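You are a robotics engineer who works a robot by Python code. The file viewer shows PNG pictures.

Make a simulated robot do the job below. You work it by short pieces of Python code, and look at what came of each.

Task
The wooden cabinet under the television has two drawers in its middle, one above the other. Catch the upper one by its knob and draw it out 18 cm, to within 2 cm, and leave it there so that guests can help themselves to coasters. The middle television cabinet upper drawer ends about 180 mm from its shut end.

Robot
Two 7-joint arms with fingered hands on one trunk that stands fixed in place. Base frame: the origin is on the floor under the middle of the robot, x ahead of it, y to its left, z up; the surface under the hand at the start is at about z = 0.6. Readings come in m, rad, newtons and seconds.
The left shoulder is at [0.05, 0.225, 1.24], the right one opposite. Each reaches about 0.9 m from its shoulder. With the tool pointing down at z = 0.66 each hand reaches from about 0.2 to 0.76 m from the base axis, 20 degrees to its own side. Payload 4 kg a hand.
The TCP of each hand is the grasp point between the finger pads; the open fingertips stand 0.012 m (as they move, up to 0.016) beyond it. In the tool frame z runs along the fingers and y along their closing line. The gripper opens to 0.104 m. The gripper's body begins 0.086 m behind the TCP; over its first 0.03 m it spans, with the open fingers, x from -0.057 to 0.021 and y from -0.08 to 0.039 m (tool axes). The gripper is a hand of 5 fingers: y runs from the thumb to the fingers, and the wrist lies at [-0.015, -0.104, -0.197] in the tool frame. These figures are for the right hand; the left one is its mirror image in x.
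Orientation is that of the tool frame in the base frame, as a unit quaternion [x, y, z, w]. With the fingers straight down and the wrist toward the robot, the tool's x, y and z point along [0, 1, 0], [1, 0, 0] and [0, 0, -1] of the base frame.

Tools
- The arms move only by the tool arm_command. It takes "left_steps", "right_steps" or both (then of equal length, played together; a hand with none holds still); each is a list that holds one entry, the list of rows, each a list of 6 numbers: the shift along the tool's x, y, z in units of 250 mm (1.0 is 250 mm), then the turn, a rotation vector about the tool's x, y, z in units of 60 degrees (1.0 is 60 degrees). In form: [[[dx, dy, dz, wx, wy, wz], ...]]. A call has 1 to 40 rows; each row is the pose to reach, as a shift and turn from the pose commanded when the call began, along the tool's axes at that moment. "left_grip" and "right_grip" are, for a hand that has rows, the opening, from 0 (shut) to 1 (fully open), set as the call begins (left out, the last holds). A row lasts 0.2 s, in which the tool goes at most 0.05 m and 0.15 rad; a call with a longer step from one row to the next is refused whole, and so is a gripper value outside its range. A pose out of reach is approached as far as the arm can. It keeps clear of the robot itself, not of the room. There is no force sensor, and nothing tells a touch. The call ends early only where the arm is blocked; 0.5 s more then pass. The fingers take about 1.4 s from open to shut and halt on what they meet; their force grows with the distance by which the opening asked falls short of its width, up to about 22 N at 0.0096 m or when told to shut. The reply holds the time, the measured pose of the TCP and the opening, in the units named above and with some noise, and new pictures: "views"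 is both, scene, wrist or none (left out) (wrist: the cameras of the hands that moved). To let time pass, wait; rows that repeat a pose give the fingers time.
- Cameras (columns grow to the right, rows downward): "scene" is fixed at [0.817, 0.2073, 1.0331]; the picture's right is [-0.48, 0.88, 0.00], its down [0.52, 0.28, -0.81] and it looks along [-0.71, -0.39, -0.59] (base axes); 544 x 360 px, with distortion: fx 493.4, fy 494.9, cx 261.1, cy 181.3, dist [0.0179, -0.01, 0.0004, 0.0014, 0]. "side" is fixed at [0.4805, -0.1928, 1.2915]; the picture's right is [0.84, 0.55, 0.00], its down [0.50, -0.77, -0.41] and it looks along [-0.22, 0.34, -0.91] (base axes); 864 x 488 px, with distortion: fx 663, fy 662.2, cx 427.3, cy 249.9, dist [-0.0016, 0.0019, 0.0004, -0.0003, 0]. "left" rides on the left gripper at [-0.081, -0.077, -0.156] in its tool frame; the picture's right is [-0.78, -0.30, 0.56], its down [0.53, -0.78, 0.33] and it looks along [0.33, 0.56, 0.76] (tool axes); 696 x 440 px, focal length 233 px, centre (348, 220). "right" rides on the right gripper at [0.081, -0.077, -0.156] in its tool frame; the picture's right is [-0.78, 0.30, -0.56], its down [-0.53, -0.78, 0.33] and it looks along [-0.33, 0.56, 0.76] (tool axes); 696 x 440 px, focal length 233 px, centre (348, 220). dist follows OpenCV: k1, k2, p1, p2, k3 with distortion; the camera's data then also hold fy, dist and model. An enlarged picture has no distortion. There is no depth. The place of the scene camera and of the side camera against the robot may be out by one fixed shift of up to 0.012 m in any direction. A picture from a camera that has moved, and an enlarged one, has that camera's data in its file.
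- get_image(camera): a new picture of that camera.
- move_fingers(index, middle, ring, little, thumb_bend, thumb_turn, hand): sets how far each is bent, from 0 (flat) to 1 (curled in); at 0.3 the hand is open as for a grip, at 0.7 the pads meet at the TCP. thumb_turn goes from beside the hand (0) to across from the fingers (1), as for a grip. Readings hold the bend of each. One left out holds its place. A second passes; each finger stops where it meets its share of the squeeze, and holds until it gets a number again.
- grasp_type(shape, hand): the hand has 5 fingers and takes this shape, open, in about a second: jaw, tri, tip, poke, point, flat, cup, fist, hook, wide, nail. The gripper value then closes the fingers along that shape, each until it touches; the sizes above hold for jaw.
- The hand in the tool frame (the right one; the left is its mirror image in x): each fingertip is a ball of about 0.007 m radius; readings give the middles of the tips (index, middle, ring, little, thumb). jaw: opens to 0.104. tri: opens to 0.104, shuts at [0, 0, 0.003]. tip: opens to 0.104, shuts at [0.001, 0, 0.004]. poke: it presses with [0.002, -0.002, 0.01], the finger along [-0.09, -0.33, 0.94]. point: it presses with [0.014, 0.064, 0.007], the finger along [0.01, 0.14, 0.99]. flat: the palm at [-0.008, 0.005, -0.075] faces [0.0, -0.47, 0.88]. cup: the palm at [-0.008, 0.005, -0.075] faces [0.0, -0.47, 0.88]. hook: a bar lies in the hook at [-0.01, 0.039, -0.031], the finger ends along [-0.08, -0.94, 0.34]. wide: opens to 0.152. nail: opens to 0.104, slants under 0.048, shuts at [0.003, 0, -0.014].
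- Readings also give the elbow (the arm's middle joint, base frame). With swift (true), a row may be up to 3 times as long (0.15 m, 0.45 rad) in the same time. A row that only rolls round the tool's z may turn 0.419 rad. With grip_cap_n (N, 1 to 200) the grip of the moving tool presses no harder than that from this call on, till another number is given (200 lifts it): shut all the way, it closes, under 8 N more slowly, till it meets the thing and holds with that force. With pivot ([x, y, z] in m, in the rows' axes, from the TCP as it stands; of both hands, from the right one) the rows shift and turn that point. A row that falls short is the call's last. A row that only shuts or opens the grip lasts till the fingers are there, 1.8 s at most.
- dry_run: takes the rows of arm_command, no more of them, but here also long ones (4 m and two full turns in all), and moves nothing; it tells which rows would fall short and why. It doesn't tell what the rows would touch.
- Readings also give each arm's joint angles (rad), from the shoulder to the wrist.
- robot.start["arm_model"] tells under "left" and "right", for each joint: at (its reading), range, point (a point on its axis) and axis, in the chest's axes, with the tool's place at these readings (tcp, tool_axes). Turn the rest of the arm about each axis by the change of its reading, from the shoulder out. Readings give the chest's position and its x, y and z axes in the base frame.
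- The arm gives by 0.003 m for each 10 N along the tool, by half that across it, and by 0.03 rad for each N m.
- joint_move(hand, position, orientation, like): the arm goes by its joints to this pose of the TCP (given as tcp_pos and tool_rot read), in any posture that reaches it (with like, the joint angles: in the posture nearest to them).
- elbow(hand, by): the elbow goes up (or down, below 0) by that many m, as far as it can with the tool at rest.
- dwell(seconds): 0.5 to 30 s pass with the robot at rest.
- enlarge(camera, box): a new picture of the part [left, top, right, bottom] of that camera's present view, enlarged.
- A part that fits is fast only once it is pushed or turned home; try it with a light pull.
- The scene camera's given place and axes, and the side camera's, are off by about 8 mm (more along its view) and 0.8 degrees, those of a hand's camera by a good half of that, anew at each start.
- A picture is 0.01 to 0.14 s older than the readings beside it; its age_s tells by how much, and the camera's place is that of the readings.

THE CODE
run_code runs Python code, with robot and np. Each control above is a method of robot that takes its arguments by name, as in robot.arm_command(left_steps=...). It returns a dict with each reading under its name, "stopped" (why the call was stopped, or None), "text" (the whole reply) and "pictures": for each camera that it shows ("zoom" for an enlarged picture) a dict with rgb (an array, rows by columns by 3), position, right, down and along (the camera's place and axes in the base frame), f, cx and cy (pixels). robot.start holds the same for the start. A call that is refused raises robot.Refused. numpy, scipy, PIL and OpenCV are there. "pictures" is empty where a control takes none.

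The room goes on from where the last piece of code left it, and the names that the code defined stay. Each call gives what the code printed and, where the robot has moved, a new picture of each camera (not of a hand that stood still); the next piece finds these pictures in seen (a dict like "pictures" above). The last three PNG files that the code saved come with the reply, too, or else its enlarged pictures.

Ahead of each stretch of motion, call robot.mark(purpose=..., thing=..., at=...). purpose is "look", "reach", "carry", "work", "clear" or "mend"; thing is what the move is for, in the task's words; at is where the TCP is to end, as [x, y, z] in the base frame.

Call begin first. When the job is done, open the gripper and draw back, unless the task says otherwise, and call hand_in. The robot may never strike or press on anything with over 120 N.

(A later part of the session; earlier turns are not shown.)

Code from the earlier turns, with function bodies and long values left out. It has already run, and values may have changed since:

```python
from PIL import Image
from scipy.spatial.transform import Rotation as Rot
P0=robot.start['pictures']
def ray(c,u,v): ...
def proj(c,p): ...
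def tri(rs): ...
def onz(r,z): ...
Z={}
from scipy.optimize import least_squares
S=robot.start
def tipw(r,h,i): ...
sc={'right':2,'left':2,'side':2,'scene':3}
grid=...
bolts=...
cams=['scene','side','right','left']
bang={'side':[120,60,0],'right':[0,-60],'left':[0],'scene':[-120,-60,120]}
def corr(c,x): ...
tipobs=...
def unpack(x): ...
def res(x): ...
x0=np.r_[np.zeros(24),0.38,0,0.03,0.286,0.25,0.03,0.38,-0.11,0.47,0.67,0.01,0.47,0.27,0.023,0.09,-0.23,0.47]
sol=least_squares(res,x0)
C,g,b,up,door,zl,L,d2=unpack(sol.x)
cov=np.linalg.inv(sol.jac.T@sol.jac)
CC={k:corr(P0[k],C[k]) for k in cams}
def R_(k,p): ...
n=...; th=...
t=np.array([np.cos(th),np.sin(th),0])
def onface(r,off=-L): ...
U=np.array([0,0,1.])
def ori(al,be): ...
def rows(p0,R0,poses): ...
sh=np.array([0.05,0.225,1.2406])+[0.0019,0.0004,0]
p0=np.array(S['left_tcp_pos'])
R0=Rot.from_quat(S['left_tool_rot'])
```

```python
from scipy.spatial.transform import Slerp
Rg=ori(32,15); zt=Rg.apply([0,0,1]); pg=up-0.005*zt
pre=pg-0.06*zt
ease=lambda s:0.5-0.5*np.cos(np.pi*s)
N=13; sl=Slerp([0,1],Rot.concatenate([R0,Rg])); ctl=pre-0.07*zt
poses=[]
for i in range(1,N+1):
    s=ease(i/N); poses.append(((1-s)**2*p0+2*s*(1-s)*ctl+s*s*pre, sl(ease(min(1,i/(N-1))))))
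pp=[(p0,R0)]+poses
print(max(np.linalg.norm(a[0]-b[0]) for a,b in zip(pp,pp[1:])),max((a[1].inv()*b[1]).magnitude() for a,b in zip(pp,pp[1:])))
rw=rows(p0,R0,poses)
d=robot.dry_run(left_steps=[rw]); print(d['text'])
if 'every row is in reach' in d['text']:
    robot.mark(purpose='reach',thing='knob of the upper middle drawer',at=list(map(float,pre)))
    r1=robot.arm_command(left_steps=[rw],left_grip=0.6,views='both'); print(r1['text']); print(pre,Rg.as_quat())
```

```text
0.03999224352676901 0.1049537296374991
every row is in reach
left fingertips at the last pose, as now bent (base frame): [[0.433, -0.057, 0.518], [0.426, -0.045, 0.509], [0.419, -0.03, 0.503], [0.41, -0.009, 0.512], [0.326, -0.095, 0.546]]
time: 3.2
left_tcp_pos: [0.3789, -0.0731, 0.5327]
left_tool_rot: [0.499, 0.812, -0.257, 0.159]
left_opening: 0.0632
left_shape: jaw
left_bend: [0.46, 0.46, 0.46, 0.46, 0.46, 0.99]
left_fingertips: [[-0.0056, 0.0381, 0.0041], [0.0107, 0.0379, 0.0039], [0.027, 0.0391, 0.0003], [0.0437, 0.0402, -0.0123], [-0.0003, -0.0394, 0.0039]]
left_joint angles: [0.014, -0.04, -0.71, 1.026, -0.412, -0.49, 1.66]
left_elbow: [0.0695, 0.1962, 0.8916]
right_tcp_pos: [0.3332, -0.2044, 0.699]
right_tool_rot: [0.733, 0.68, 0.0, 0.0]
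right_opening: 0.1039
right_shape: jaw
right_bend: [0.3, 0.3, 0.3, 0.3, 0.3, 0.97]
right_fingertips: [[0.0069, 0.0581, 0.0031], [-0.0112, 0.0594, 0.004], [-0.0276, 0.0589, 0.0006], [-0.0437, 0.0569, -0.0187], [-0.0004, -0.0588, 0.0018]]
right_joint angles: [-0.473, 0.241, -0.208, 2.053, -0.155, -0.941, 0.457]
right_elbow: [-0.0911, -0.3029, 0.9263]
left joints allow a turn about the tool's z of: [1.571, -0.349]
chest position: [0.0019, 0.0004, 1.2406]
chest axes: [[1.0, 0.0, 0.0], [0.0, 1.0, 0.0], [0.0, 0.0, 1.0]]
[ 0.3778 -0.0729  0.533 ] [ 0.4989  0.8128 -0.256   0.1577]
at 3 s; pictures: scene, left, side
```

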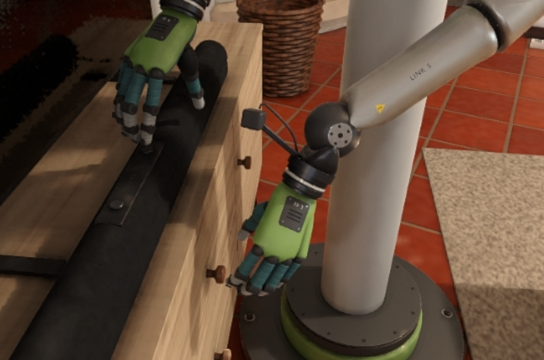

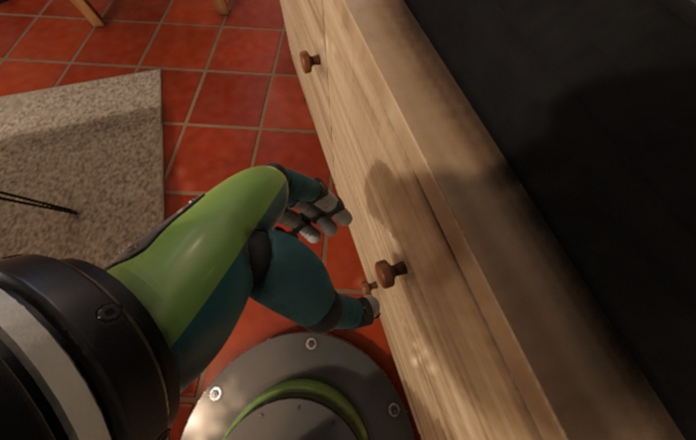

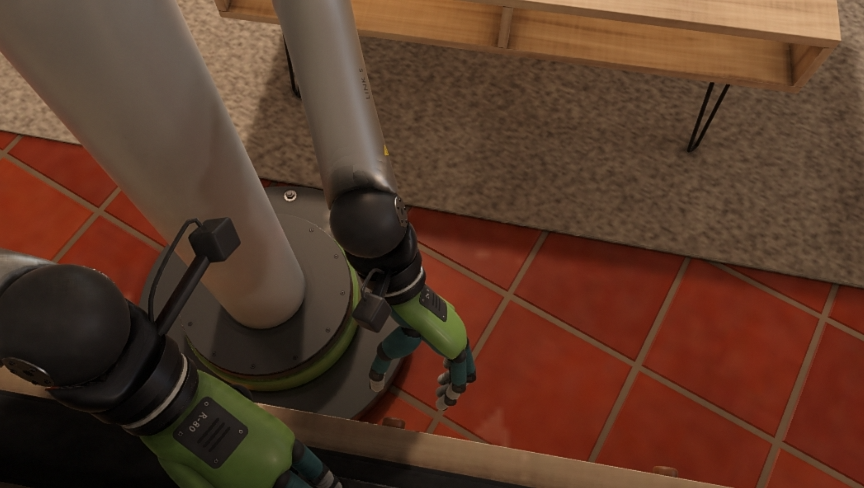

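```python
from PIL import ImageDraw
Rl0=Rot.from_quat(S['left_tool_rot'])
def corr_left(c,r):
    D=Rot.from_quat(r['left_tool_rot'])*Rl0.inv()
    return corr(c,np.r_[D.apply(C['left'][:3]),D.apply(C['left'][3:])])
def overlay(name,c,cc,pts):
    im=Image.fromarray(c['rgb']).copy(); d=ImageDraw.Draw(im)
    for lab,p in pts:
        u,v=proj(cc,p); d.line([u-6,v,u+6,v],fill=(0,255,255)); d.line([u,v-6,u,v+6],fill=(0,255,255)); d.text((u+5,v+5),lab,fill=(255,255,0)); print(name,lab,round(u,1),round(v,1))
    im.save(name+'.png')
pts=[('head',up),('base',up-L*n),('idx',tipw(r1,'left',0)),('mid',tipw(r1,'left',1)),('th',tipw(r1,'left',4))]
Z['l1']=robot.enlarge(camera='left',box=[280,190,480,330])['pictures']['zoom']
Z['s1']=robot.enlarge(camera='scene',box=[190,215,310,305])['pictures']['zoom']
Z['d1']=robot.enlarge(camera='side',box=[330,350,500,450])['pictures']['zoom']
overlay('o_l1',Z['l1'],corr_left(Z['l1'],r1),pts)
overlay('o_s1',Z['s1'],corr(Z['s1'],C['scene']),pts)
overlay('o_d1',Z['d1'],corr(Z['d1'],C['side']),pts)
```

```text
o_l1 head 367.8 268.3
o_l1 base 430.2 247.9
o_l1 idx 239.2 99.8
o_l1 mid 195.5 130.2
o_l1 th 319.7 381.3
o_s1 head 153.1 236.1
o_s1 base 97.9 231.8
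o_s1 idx 197.0 265.3
o_s1 mid 238.2 279.5
o_s1 th 239.3 83.0
o_d1 head 329.1 359.0
o_d1 base 312.2 448.4
o_d1 idx 560.0 253.7
o_d1 mid 558.9 200.5
o_d1 th 243.0 163.0
at 3 s; pictures: o_l1.png, o_s1.png, o_d1.png
```

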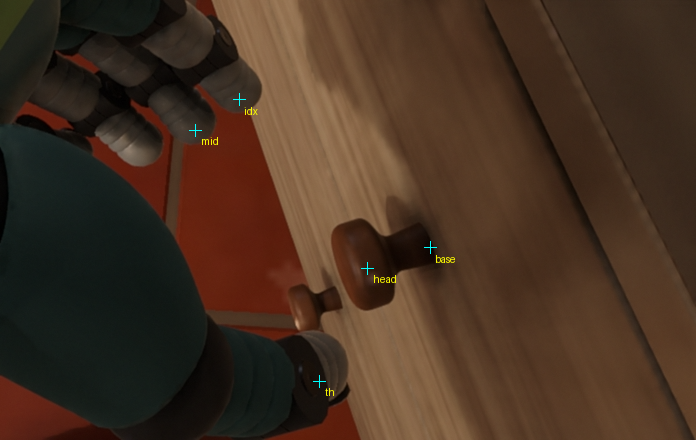

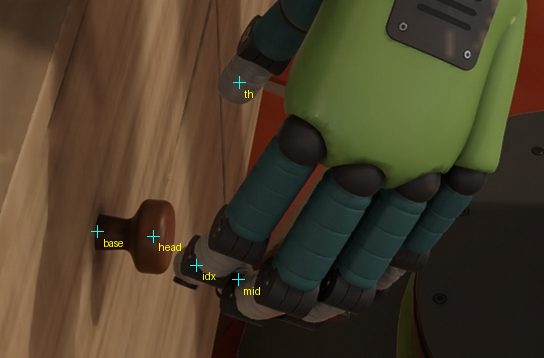

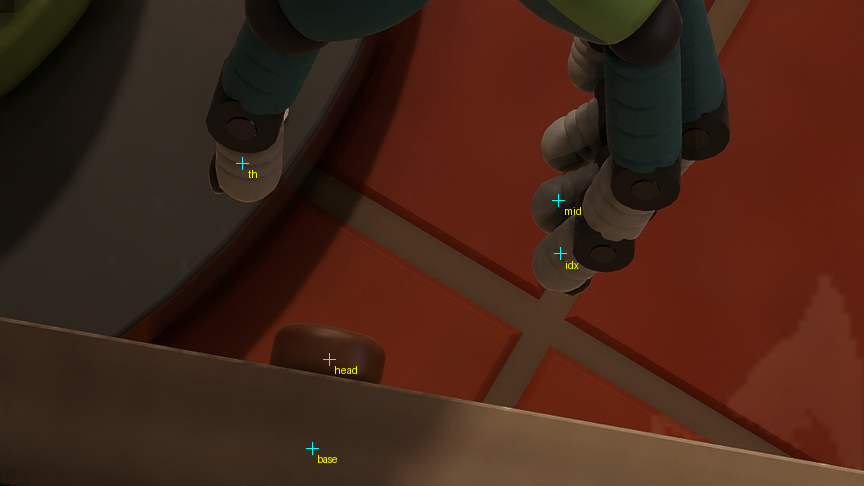

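```python
pg=up-0.002*zt
pc=np.array(r1['left_tcp_pos'])*0.5+pre*0.5
poses=[(pc+(pg-pc)*ease(i/5),Rg) for i in range(1,6)]
rw=rows(pc,Rg,poses)
d=robot.dry_run(left_steps=[rw]); print(d['text'])
if 'every row is in reach' in d['text']:
    robot.mark(purpose='reach',thing='knob of the upper middle drawer',at=list(map(float,pg)))
    r2=robot.arm_command(left_steps=[rw]); print(r2['stopped'],r2['left_tcp_pos'],pg,r2['left_joint angles'])
    if r2['stopped'] is None and np.linalg.norm(np.array(r2['left_tcp_pos'])-pg)<0.003:
        r3=robot.arm_command(left_steps=[[[0,0,0,0,0,0]]],left_grip=0.0); print(r3['text'])
        Z['l2']=robot.enlarge(camera='left',box=[260,170,440,340])['pictures']['zoom']
        Z['s2']=robot.enlarge(camera='scene',box=[170,225,290,315])['pictures']['zoom']
        Z['d2']=robot.enlarge(camera='side',box=[330,360,500,460])['pictures']['zoom']
```

```text
left hand would fall short: row 5 (row 5: the arm would meet the robot's body; short by 0.005 m and 0.0 rad; no clear posture reaches the last pose from here)
left fingertips at the last pose, as now bent (base frame): [[0.414, -0.101, 0.471], [0.407, -0.089, 0.463], [0.4, -0.074, 0.457], [0.395, -0.055, 0.459], [0.343, -0.125, 0.489]]
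at 3 s; pictures: scene, side
```

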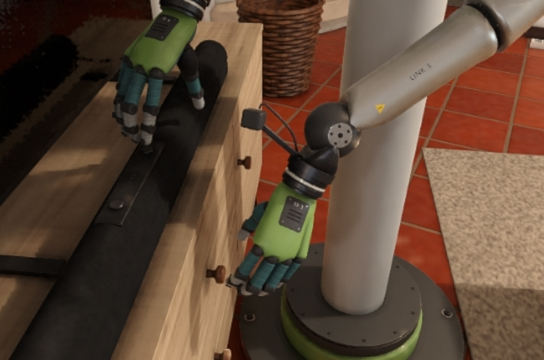

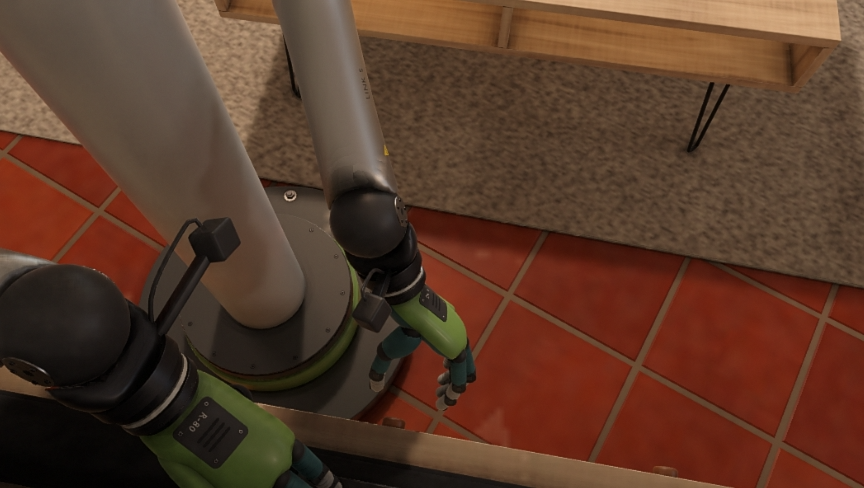

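```python
for al,be in [(32,20),(32,25),(35,15),(35,20),(35,25),(38,20),(38,25),(30,20)]:
    R2=ori(al,be); z2=R2.apply([0,0,1]); out=[]
    for extra in (0.002,-0.002):
        p2=up-extra*z2; s2=Slerp([0,1],Rot.concatenate([Rg,R2]))
        poses=[(pc+(p2-pc)*ease(i/5),s2(ease(min(1,i/4)))) for i in range(1,6)]+[(p2+n*0.018*i,R2) for i in range(1,11)]
        d=robot.dry_run(left_steps=[rows(pc,Rg,poses)]); out.append(d['text'].split('\n')[0][:140])
    print(al,be,out)
```

```text
32 20 ['every row is in reach', "left hand would fall short: row 5 (row 5: the arm would meet the robot's body; short by 0.006 m and 0.0 rad; another posture of the arm reac"]
32 25 ['every row is in reach', "left hand would fall short: row 4, 5 (row 4: the arm would meet the robot's body; short by 0.005 m and 0.0 rad; another posture of the arm r"]
35 15 ["left hand would fall short: row 5 (row 5: the arm would meet the robot's body; short by 0.005 m and 0.0 rad; another posture of the arm reac", "left hand would fall short: row 5 (row 5: the arm would meet the robot's body; short by 0.007 m and 0.0 rad; another posture of the arm reac"]
35 20 ['every row is in reach', "left hand would fall short: row 5 (row 5: the arm would meet the robot's body; short by 0.006 m and 0.0 rad; another posture of the arm reac"]
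35 25 ['every row is in reach', "left hand would fall short: row 4, 5 (row 4: the arm would meet the robot's body; short by 0.004 m and 0.0 rad; another posture of the arm r"]
38 20 ["left hand would fall short: row 4, 5 (row 4: the arm would meet the robot's body; short by 0.007 m and 0.0 rad; another posture of the arm r", "left hand would fall short: row 5 (row 5: the arm would meet the robot's body; short by 0.006 m and 0.0 rad; another posture of the arm reac"]
38 25 ['every row is in reach', "left hand would fall short: row 4, 5 (row 4: the arm would meet the robot's body; short by 0.004 m and 0.0 rad; another posture of the arm r"]
30 20 ['every row is in reach', "left hand would fall short: row 5 (row 5: the arm would meet the robot's body; short by 0.007 m and 0.0 rad; another posture of the arm reac"]
at 3 s; pictures: scene, side
```

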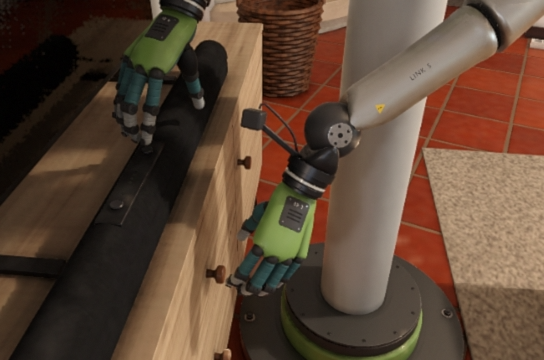

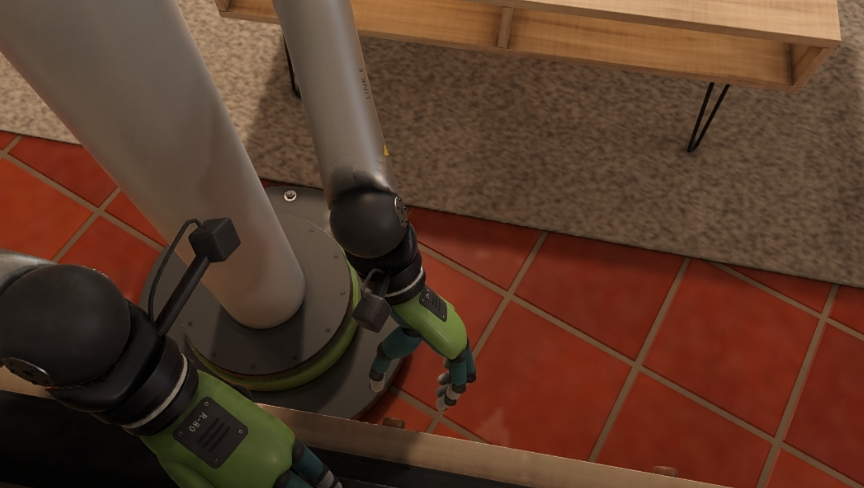

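```python
import re
for al in (26,30,34,38):
  line=[]
  for be in (20,25,30,35):
    R2=ori(al,be); z2=R2.apply([0,0,1])
    p2=up+0.006*z2; s2=Slerp([0,1],Rot.concatenate([Rg,R2]))
    poses=[(pc+(p2-pc)*ease(i/6),s2(ease(min(1,i/5)))) for i in range(1,7)]+[(p2,R2)]
    d=robot.dry_run(left_steps=[rows(pc,Rg,poses)])
    print(al,be,d['text'].split('\n')[0][22:200])
print(d.keys())
```

```text
26 20 hort: row 5, 6, 7 (row 5: the arm would meet the robot's body; short by 0.007 m and 0.0 rad; no clear posture reaches the last pose from here)
26 25 hort: row 5, 6, 7 (row 5: the arm would meet the robot's body; short by 0.005 m and 0.0 rad; no clear posture reaches the last pose from here)
26 30 hort: row 5, 6, 7 (row 5: the arm would meet the robot's body; short by 0.006 m and 0.017 rad; no clear posture reaches the last pose from here)
26 35 hort: row 5, 6, 7 (row 5: the arm would meet the robot's body; short by 0.007 m and 0.017 rad; no clear posture reaches the last pose from here)
30 20 hort: row 5, 6, 7 (row 5: the arm would meet the robot's body; short by 0.006 m and 0.0 rad; no clear posture reaches the last pose from here)
30 25 hort: row 5, 6, 7 (row 5: the arm would meet the robot's body; short by 0.012 m and 0.017 rad; no clear posture reaches the last pose from here)
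30 30 hort: row 5, 6, 7 (row 5: the arm would meet the robot's body; short by 0.011 m and 0.017 rad; no clear posture reaches the last pose from here)
30 35 hort: row 5, 6, 7 (row 5: the arm would meet the robot's body; short by 0.012 m and 0.035 rad; no clear posture reaches the last pose from here)
34 20 hort: row 5, 6, 7 (row 5: the arm would meet the robot's body; short by 0.006 m and 0.0 rad; no clear posture reaches the last pose from here)
34 25 hort: row 5, 6, 7 (row 5: the arm would meet the robot's body; short by 0.01 m and 0.017 rad; no clear posture reaches the last pose from here)
34 30 hort: row 5, 6, 7 (row 5: the arm would meet the robot's body; short by 0.009 m and 0.017 rad; no clear posture reaches the last pose from here)
34 35 hort: row 5, 6, 7 (row 5: the arm would meet the robot's body; short by 0.009 m and 0.017 rad; no clear posture reaches the last pose from here)
38 20 hort: row 5, 6, 7 (row 5: the arm would meet the robot's body; short by 0.006 m and 0.0 rad; no clear posture reaches the last pose from here)
38 25 hort: row 5, 6, 7 (row 5: the arm would meet the robot's body; short by 0.01 m and 0.017 rad; no clear posture reaches the last pose from here)
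38 30 hort: row 5, 6, 7 (row 5: the arm would meet the robot's body; short by 0.007 m and 0.017 rad; no clear posture reaches the last pose from here)
38 35 hort: row 5, 6, 7 (row 5: the arm would meet the robot's body; short by 0.007 m and 0.017 rad; no clear posture reaches the last pose from here)
dict_keys(['stopped', 'text', 'left hand would fall short', 'left fingertips at the last pose, as now bent (base frame)', 'pictures'])
at 3 s; pictures: scene, side
```

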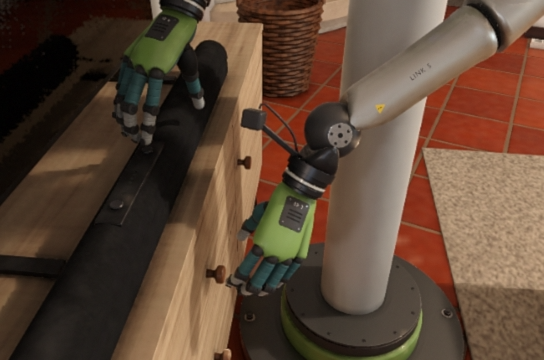

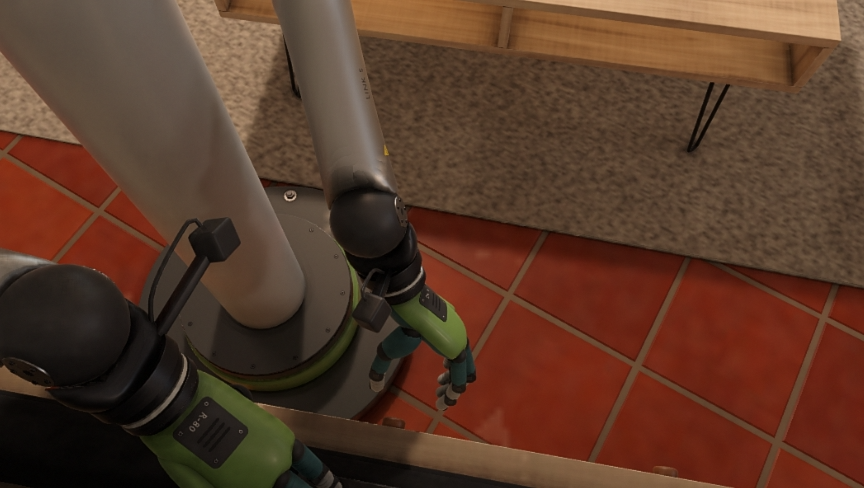

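```python
R2=ori(35,23); z2=R2.apply([0,0,1]); pg=up-0.002*z2; s2=Slerp([0,1],Rot.concatenate([Rg,R2]))
poses=[(pc+(pg-pc)*ease(i/6),s2(ease(min(1,i/4)))) for i in range(1,7)]
rw=rows(pc,Rg,poses)
d=robot.dry_run(left_steps=[rw]); print(d['text'])
if 'every row is in reach' in d['text']:
    robot.mark(purpose='reach',thing='knob of the upper middle drawer',at=list(map(float,pg)))
    r2=robot.arm_command(left_steps=[rw]); print(r2['text']); print(pg,R2.as_quat())
    Rm=Rot.from_quat(r2['left_tool_rot'])
    print('knob in tool',Rm.inv().apply(up-np.array(r2['left_tcp_pos'])))
    for i in (0,1,4):
        q=tipw(r2,'left',i)-up; print(i,round(q@t,4),round(q@n,4),round(q[2],4))
    Z['l2']=robot.enlarge(camera='left',box=[260,170,440,340])['pictures']['zoom']
    Z['s2']=robot.enlarge(camera='scene',box=[170,225,290,315])['pictures']['zoom']
    Z['d2']=robot.enlarge(camera='side',box=[330,360,500,460])['pictures']['zoom']
```

```text
every row is in reach
left fingertips at the last pose, as now bent (base frame): [[0.413, -0.102, 0.467], [0.404, -0.09, 0.458], [0.397, -0.077, 0.452], [0.391, -0.057, 0.452], [0.344, -0.124, 0.494]]
time: 6.0
left_tcp_pos: [0.3773, -0.108, 0.482]
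left_tool_rot: [0.468, 0.811, -0.321, 0.14]
left_opening: 0.0632
left_shape: jaw
left_bend: [0.46, 0.46, 0.46, 0.46, 0.46, 0.99]
left_fingertips: [[-0.0056, 0.0381, 0.0041], [0.0107, 0.0379, 0.0039], [0.027, 0.0391, 0.0003], [0.0437, 0.0402, -0.0123], [-0.0003, -0.0394, 0.0039]]
left_joint angles: [0.363, -0.11, -1.417, 0.508, -0.318, -0.3, 2.477]
left_elbow: [0.1733, 0.1679, 0.9164]
right_tcp_pos: [0.3331, -0.2043, 0.699]
right_tool_rot: [0.733, 0.68, 0.0, 0.0]
right_opening: 0.1039
right_shape: jaw
right_bend: [0.3, 0.3, 0.3, 0.3, 0.3, 0.97]
right_fingertips: [[0.0069, 0.0581, 0.0031], [-0.0112, 0.0594, 0.004], [-0.0276, 0.0589, 0.0006], [-0.0437, 0.0569, -0.0187], [-0.0004, -0.0588, 0.0018]]
right_joint angles: [-0.473, 0.241, -0.208, 2.053, -0.155, -0.942, 0.457]
right_elbow: [-0.0911, -0.3029, 0.9263]
left joints allow a turn about the tool's z of: [0.0, 0.0]
chest position: [0.0019, 0.0005, 1.2406]
chest axes: [[1.0, 0.0, 0.0], [0.0, 1.0, -0.0001], [0.0, 0.0001, 1.0]]
[ 0.3781 -0.1089  0.4813] [ 0.4687  0.8108 -0.3217  0.1397]
knob in tool [-0.0006  0.0006  0.0031]
0 0.0353 -0.0046 -0.0128
1 0.0315 0.0089 -0.0211
4 -0.0372 -0.0003 0.0148
at 6 s; pictures: scene, left, side, 056_zoom.png, 057_zoom.png, 058_zoom.png
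```

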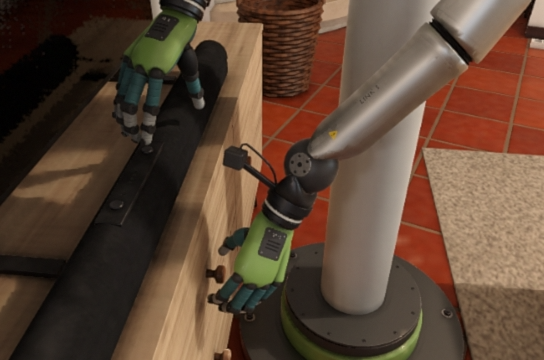

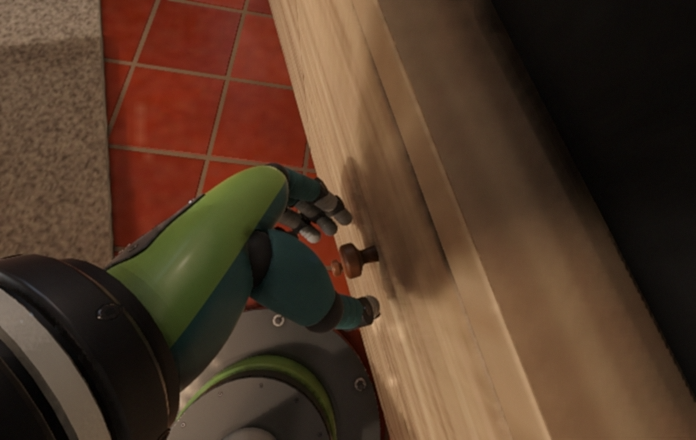

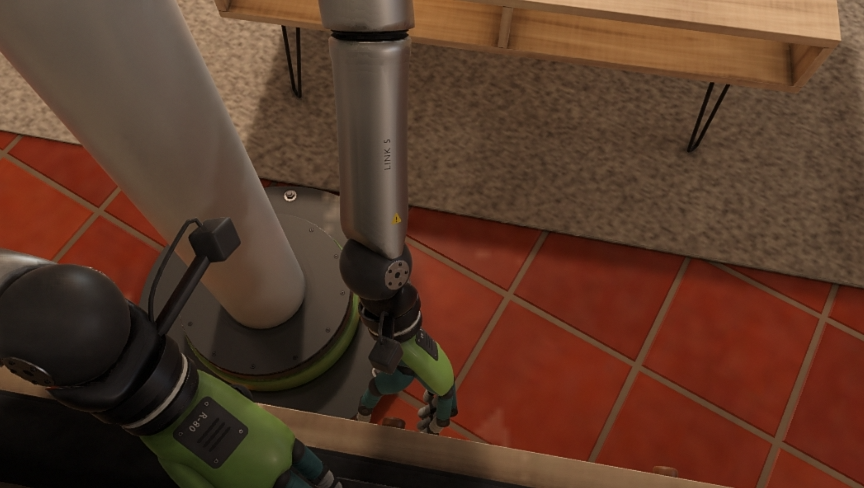

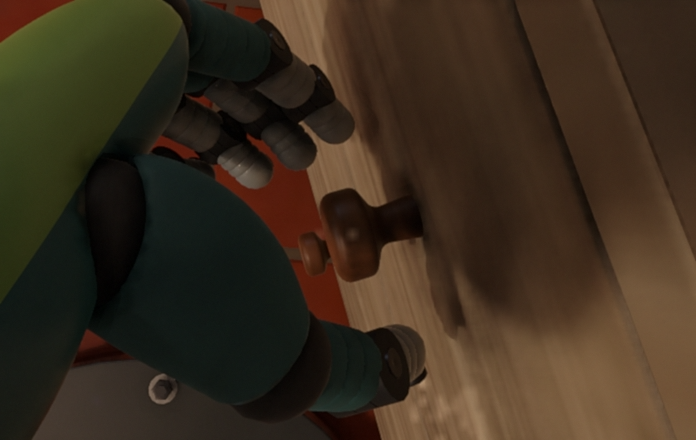

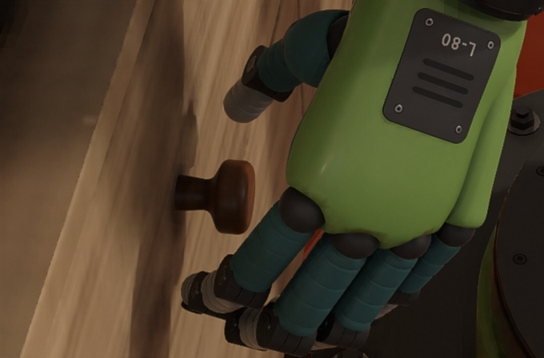

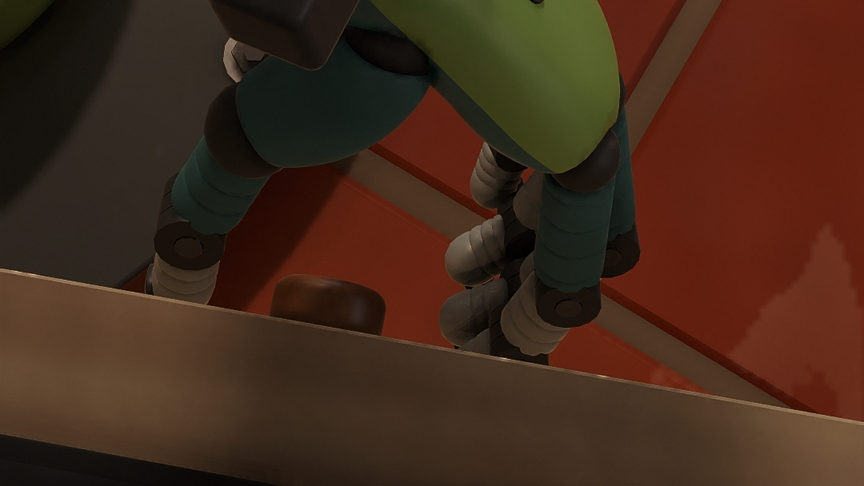

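```python
robot.mark(purpose='reach',thing='knob of the upper middle drawer',at=list(map(float,pg)))
r3=robot.arm_command(left_steps=[[[0,0,0,0,0,0]]],left_grip=0.0)
for k in ('stopped','left_tcp_pos','left_tool_rot','left_opening','left_bend','left_fingertips'): print(k,r3[k])
for i in (0,1,2,4):
    q=tipw(r3,'left',i)-up; print(i,round(q@t,4),round(q@n,4),round(q[2],4))
Z['l3']=robot.enlarge(camera='left',box=[280,190,420,320])['pictures']['zoom']
Z['s3']=robot.enlarge(camera='scene',box=[170,225,290,315])['pictures']['zoom']
Z['r3']=robot.enlarge(camera='right',box=[170,190,290,290])['pictures']['zoom']
```

```text
stopped None
left_tcp_pos [0.378, -0.1083, 0.4827]
left_tool_rot [0.468, 0.811, -0.322, 0.14]
left_opening 0.017
left_bend [0.64, 0.63, 0.68, 0.68, 0.62, 1.0]
left_fingertips [[-0.0064, 0.0135, 0.0047], [0.011, 0.0155, 0.0046], [0.0274, 0.0104, -0.0004], [0.0434, 0.0119, -0.0123], [0.0011, -0.0178, 0.0032]]
0 0.0132 -0.0062 -0.0025
1 0.0111 0.0081 -0.0124
2 0.0043 0.0244 -0.0153
4 -0.0168 0.0008 0.0069
at 8 s; pictures: scene, left, side, 061_zoom.png, 062_zoom.png, 063_zoom.png
```

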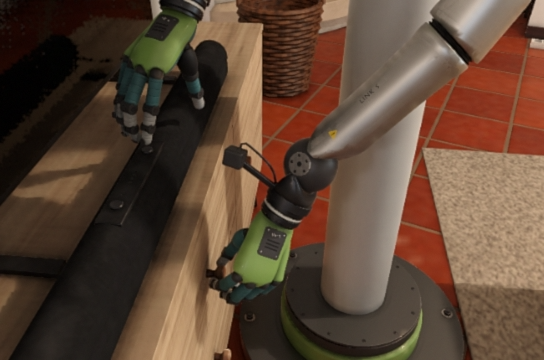

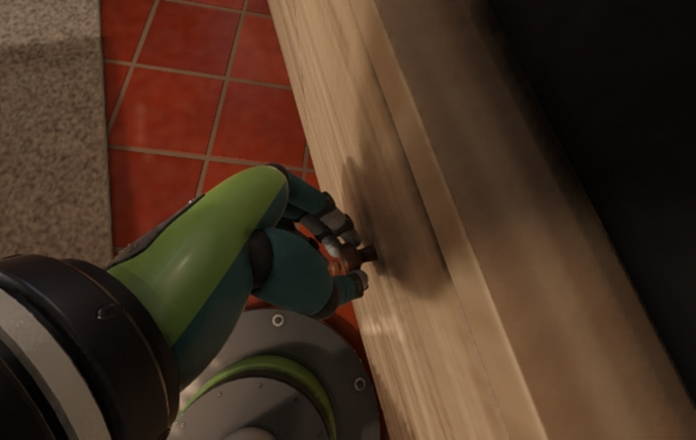

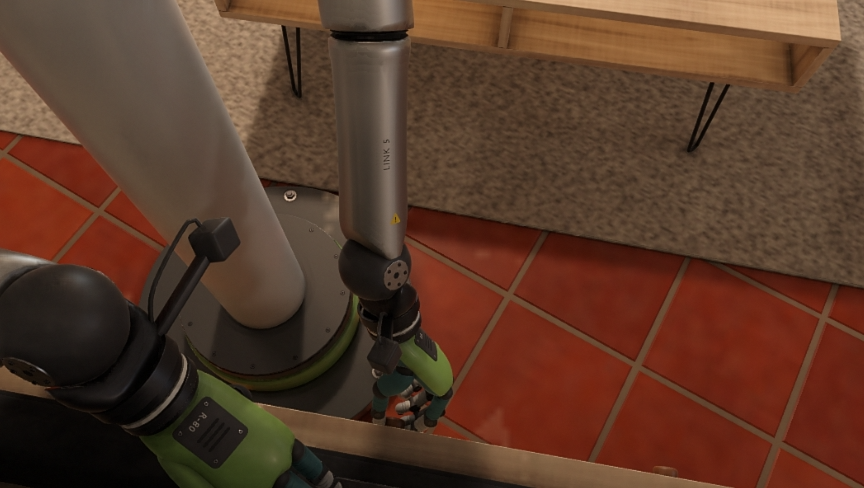

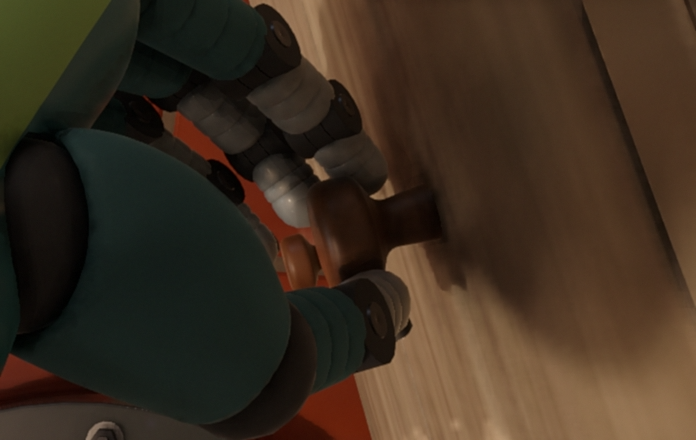

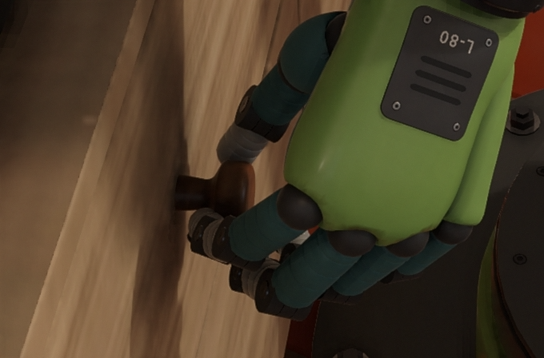

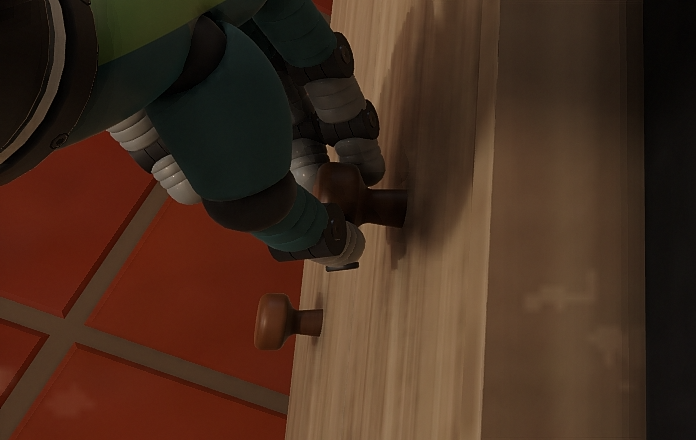

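```python
N=16
poses=[(pg+n*0.18*ease(i/N),R2) for i in range(1,N+1)]
rw=rows(pg,R2,poses)
d=robot.dry_run(left_steps=[rw]); print(d['text'])
if 'every row is in reach' in d['text']:
    robot.mark(purpose='work',thing='upper middle drawer of the television cabinet',at=list(map(float,pg+0.18*n)))
    r4=robot.arm_command(left_steps=[rw])
    for k in ('stopped','left_tcp_pos','left_tool_rot','left_opening','left_bend','left_fingertips','left_joint angles'): print(k,r4[k])
    q=np.array(r4['left_tcp_pos'])-np.array(r3['left_tcp_pos']); print(q@t,q@n,q[2])
    Z['l4']=robot.enlarge(camera='left',box=[280,190,420,320])['pictures']['zoom']
```

```text
every row is in reach
left fingertips at the last pose, as now bent (base frame): [[0.324, 0.056, 0.476], [0.316, 0.068, 0.466], [0.303, 0.079, 0.463], [0.298, 0.099, 0.463], [0.293, 0.05, 0.485]]
stopped None
left_tcp_pos [0.3082, 0.0539, 0.4823]
left_tool_rot [0.471, 0.808, -0.324, 0.141]
left_opening 0.0151
left_bend [0.64, 0.63, 0.68, 0.68, 0.62, 1.0]
left_fingertips [[-0.0067, 0.0143, 0.0037], [0.011, 0.0155, 0.0046], [0.0274, 0.0104, -0.0004], [0.0434, 0.0119, -0.0123], [-0.0006, -0.018, 0.0032]]
left_joint angles [0.208, 0.393, -1.388, 1.056, -0.468, -0.333, 2.571]
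-0.002107371819065917 0.17656851073737984 -0.00040000000000001146
at 12 s; pictures: scene, left, side, 067_zoom.png
```

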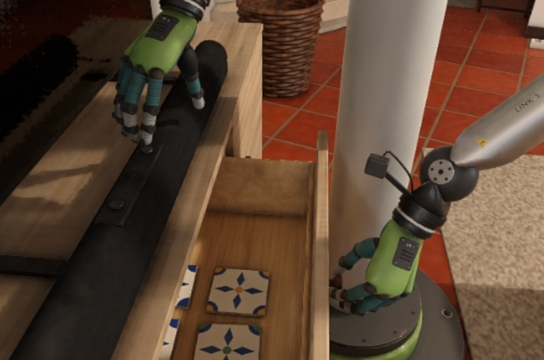

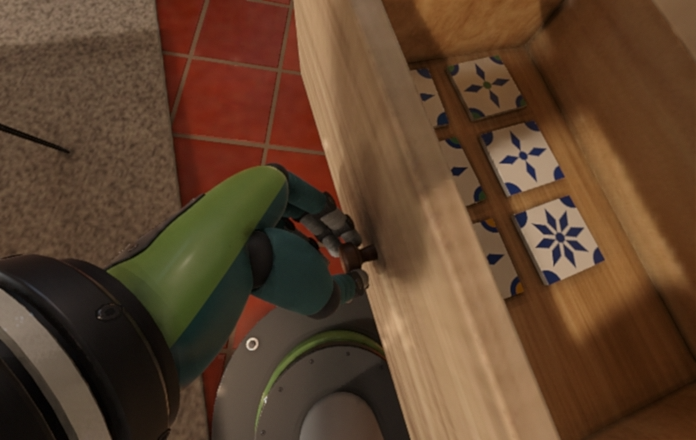

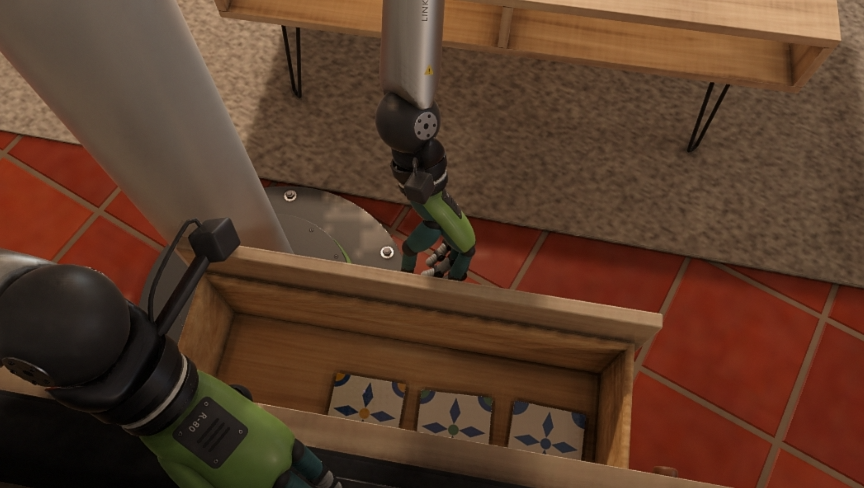

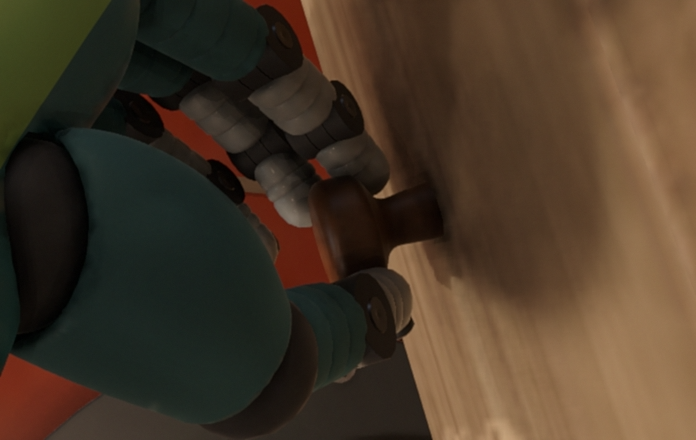

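```python
pe=pg+0.18*n
pf=pe+0.10*n+0.17*U+0.06*t; Rf=ori(20,10)
ctl=pe-0.10*z2; s3=Slerp([0,1],Rot.concatenate([R2,Rf])); N=10
poses=[]
for i in range(1,N+1):
    s=ease(i/N); poses.append(((1-s)**2*pe+2*s*(1-s)*ctl+s*s*pf, s3(s*s)))
rw=rows(pe,R2,poses)
d=robot.dry_run(left_steps=[rw]); print(d['text'])
if 'every row is in reach' in d['text']:
    robot.mark(purpose='clear',thing='knob of the upper middle drawer',at=list(map(float,pf)))
    r5=robot.arm_command(left_steps=[[[0,0,0,0,0,0]]],left_grip=0.55); print(r5['left_opening'],r5['left_tcp_pos'])
    if r5['left_opening']>0.045:
        r6=robot.arm_command(left_steps=[rw],left_grip=1.0)
        for k in ('stopped','left_tcp_pos','left_opening'): print(k,r6[k])
        Z['s6']=robot.enlarge(camera='scene',box=[280,245,400,335])['pictures']['zoom']
        Z['r6']=robot.get_image(camera='right')['pictures']['right']
        Z['d6']=robot.enlarge(camera='side',box=[380,230,700,410])['pictures']['zoom']
        pts=[('head180',up+0.18*n),('base180',up+(0.18-L)*n)]
        overlay('f_s',Z['s6'],corr(Z['s6'],C['scene']),pts)
        overlay('f_r',Z['r6'],corr(Z['r6'],C['right']),pts)
        overlay('f_d',Z['d6'],corr(Z['d6'],C['side']),pts)
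```

```text
every row is in reach
left fingertips at the last pose, as now bent (base frame): [[0.342, 0.171, 0.647], [0.336, 0.187, 0.641], [0.324, 0.2, 0.64], [0.319, 0.219, 0.646], [0.31, 0.165, 0.652]]
0.0557 [0.3094, 0.0585, 0.4806]
stopped None
left_tcp_pos [0.3256, 0.1722, 0.6506]
left_opening 0.0958
f_s head180 268.2 153.7
f_s base180 210.6 149.2
f_r head180 43.9 221.9
f_r base180 72.9 224.1
f_d head180 109.1 145.6
f_d base180 101.2 187.4
at 16 s; pictures: scene, left, side, f_s.png, f_r.png, f_d.png
```

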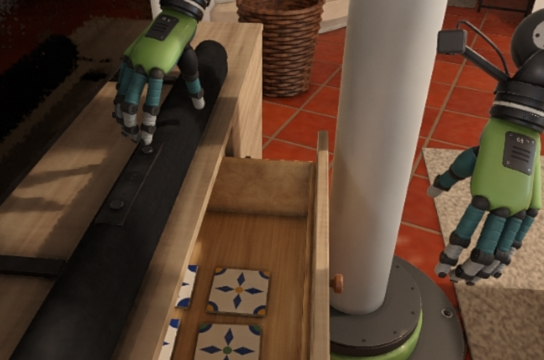

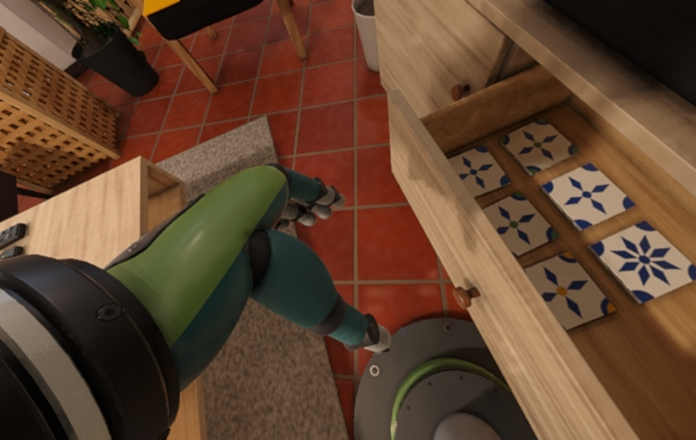

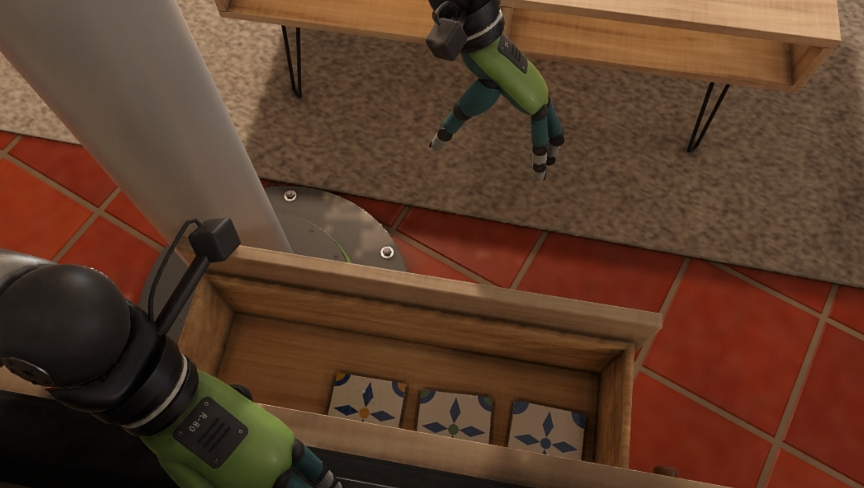

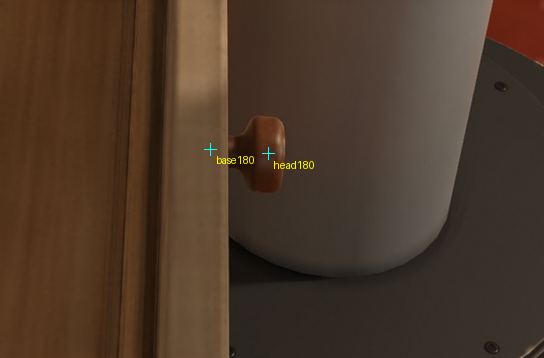

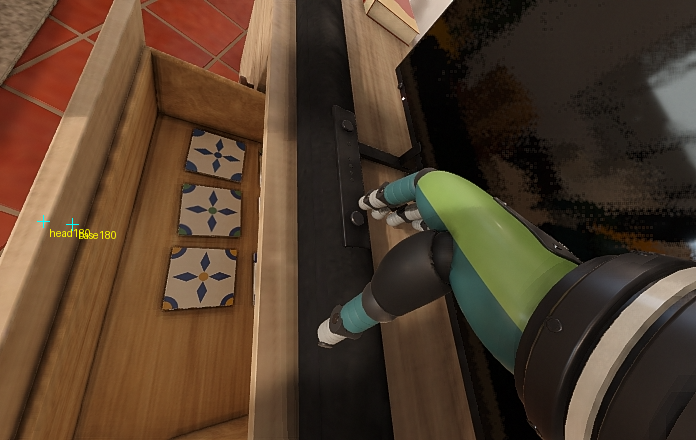

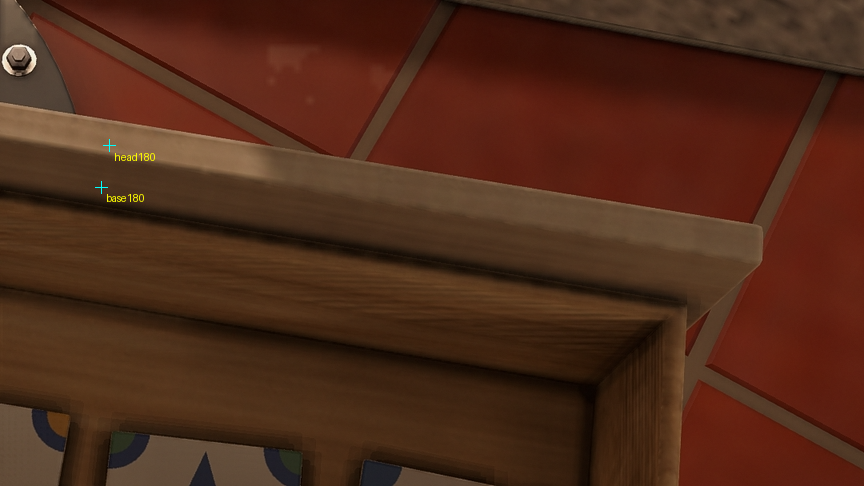

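Request:
hand_in()

```text
Handed in.
```

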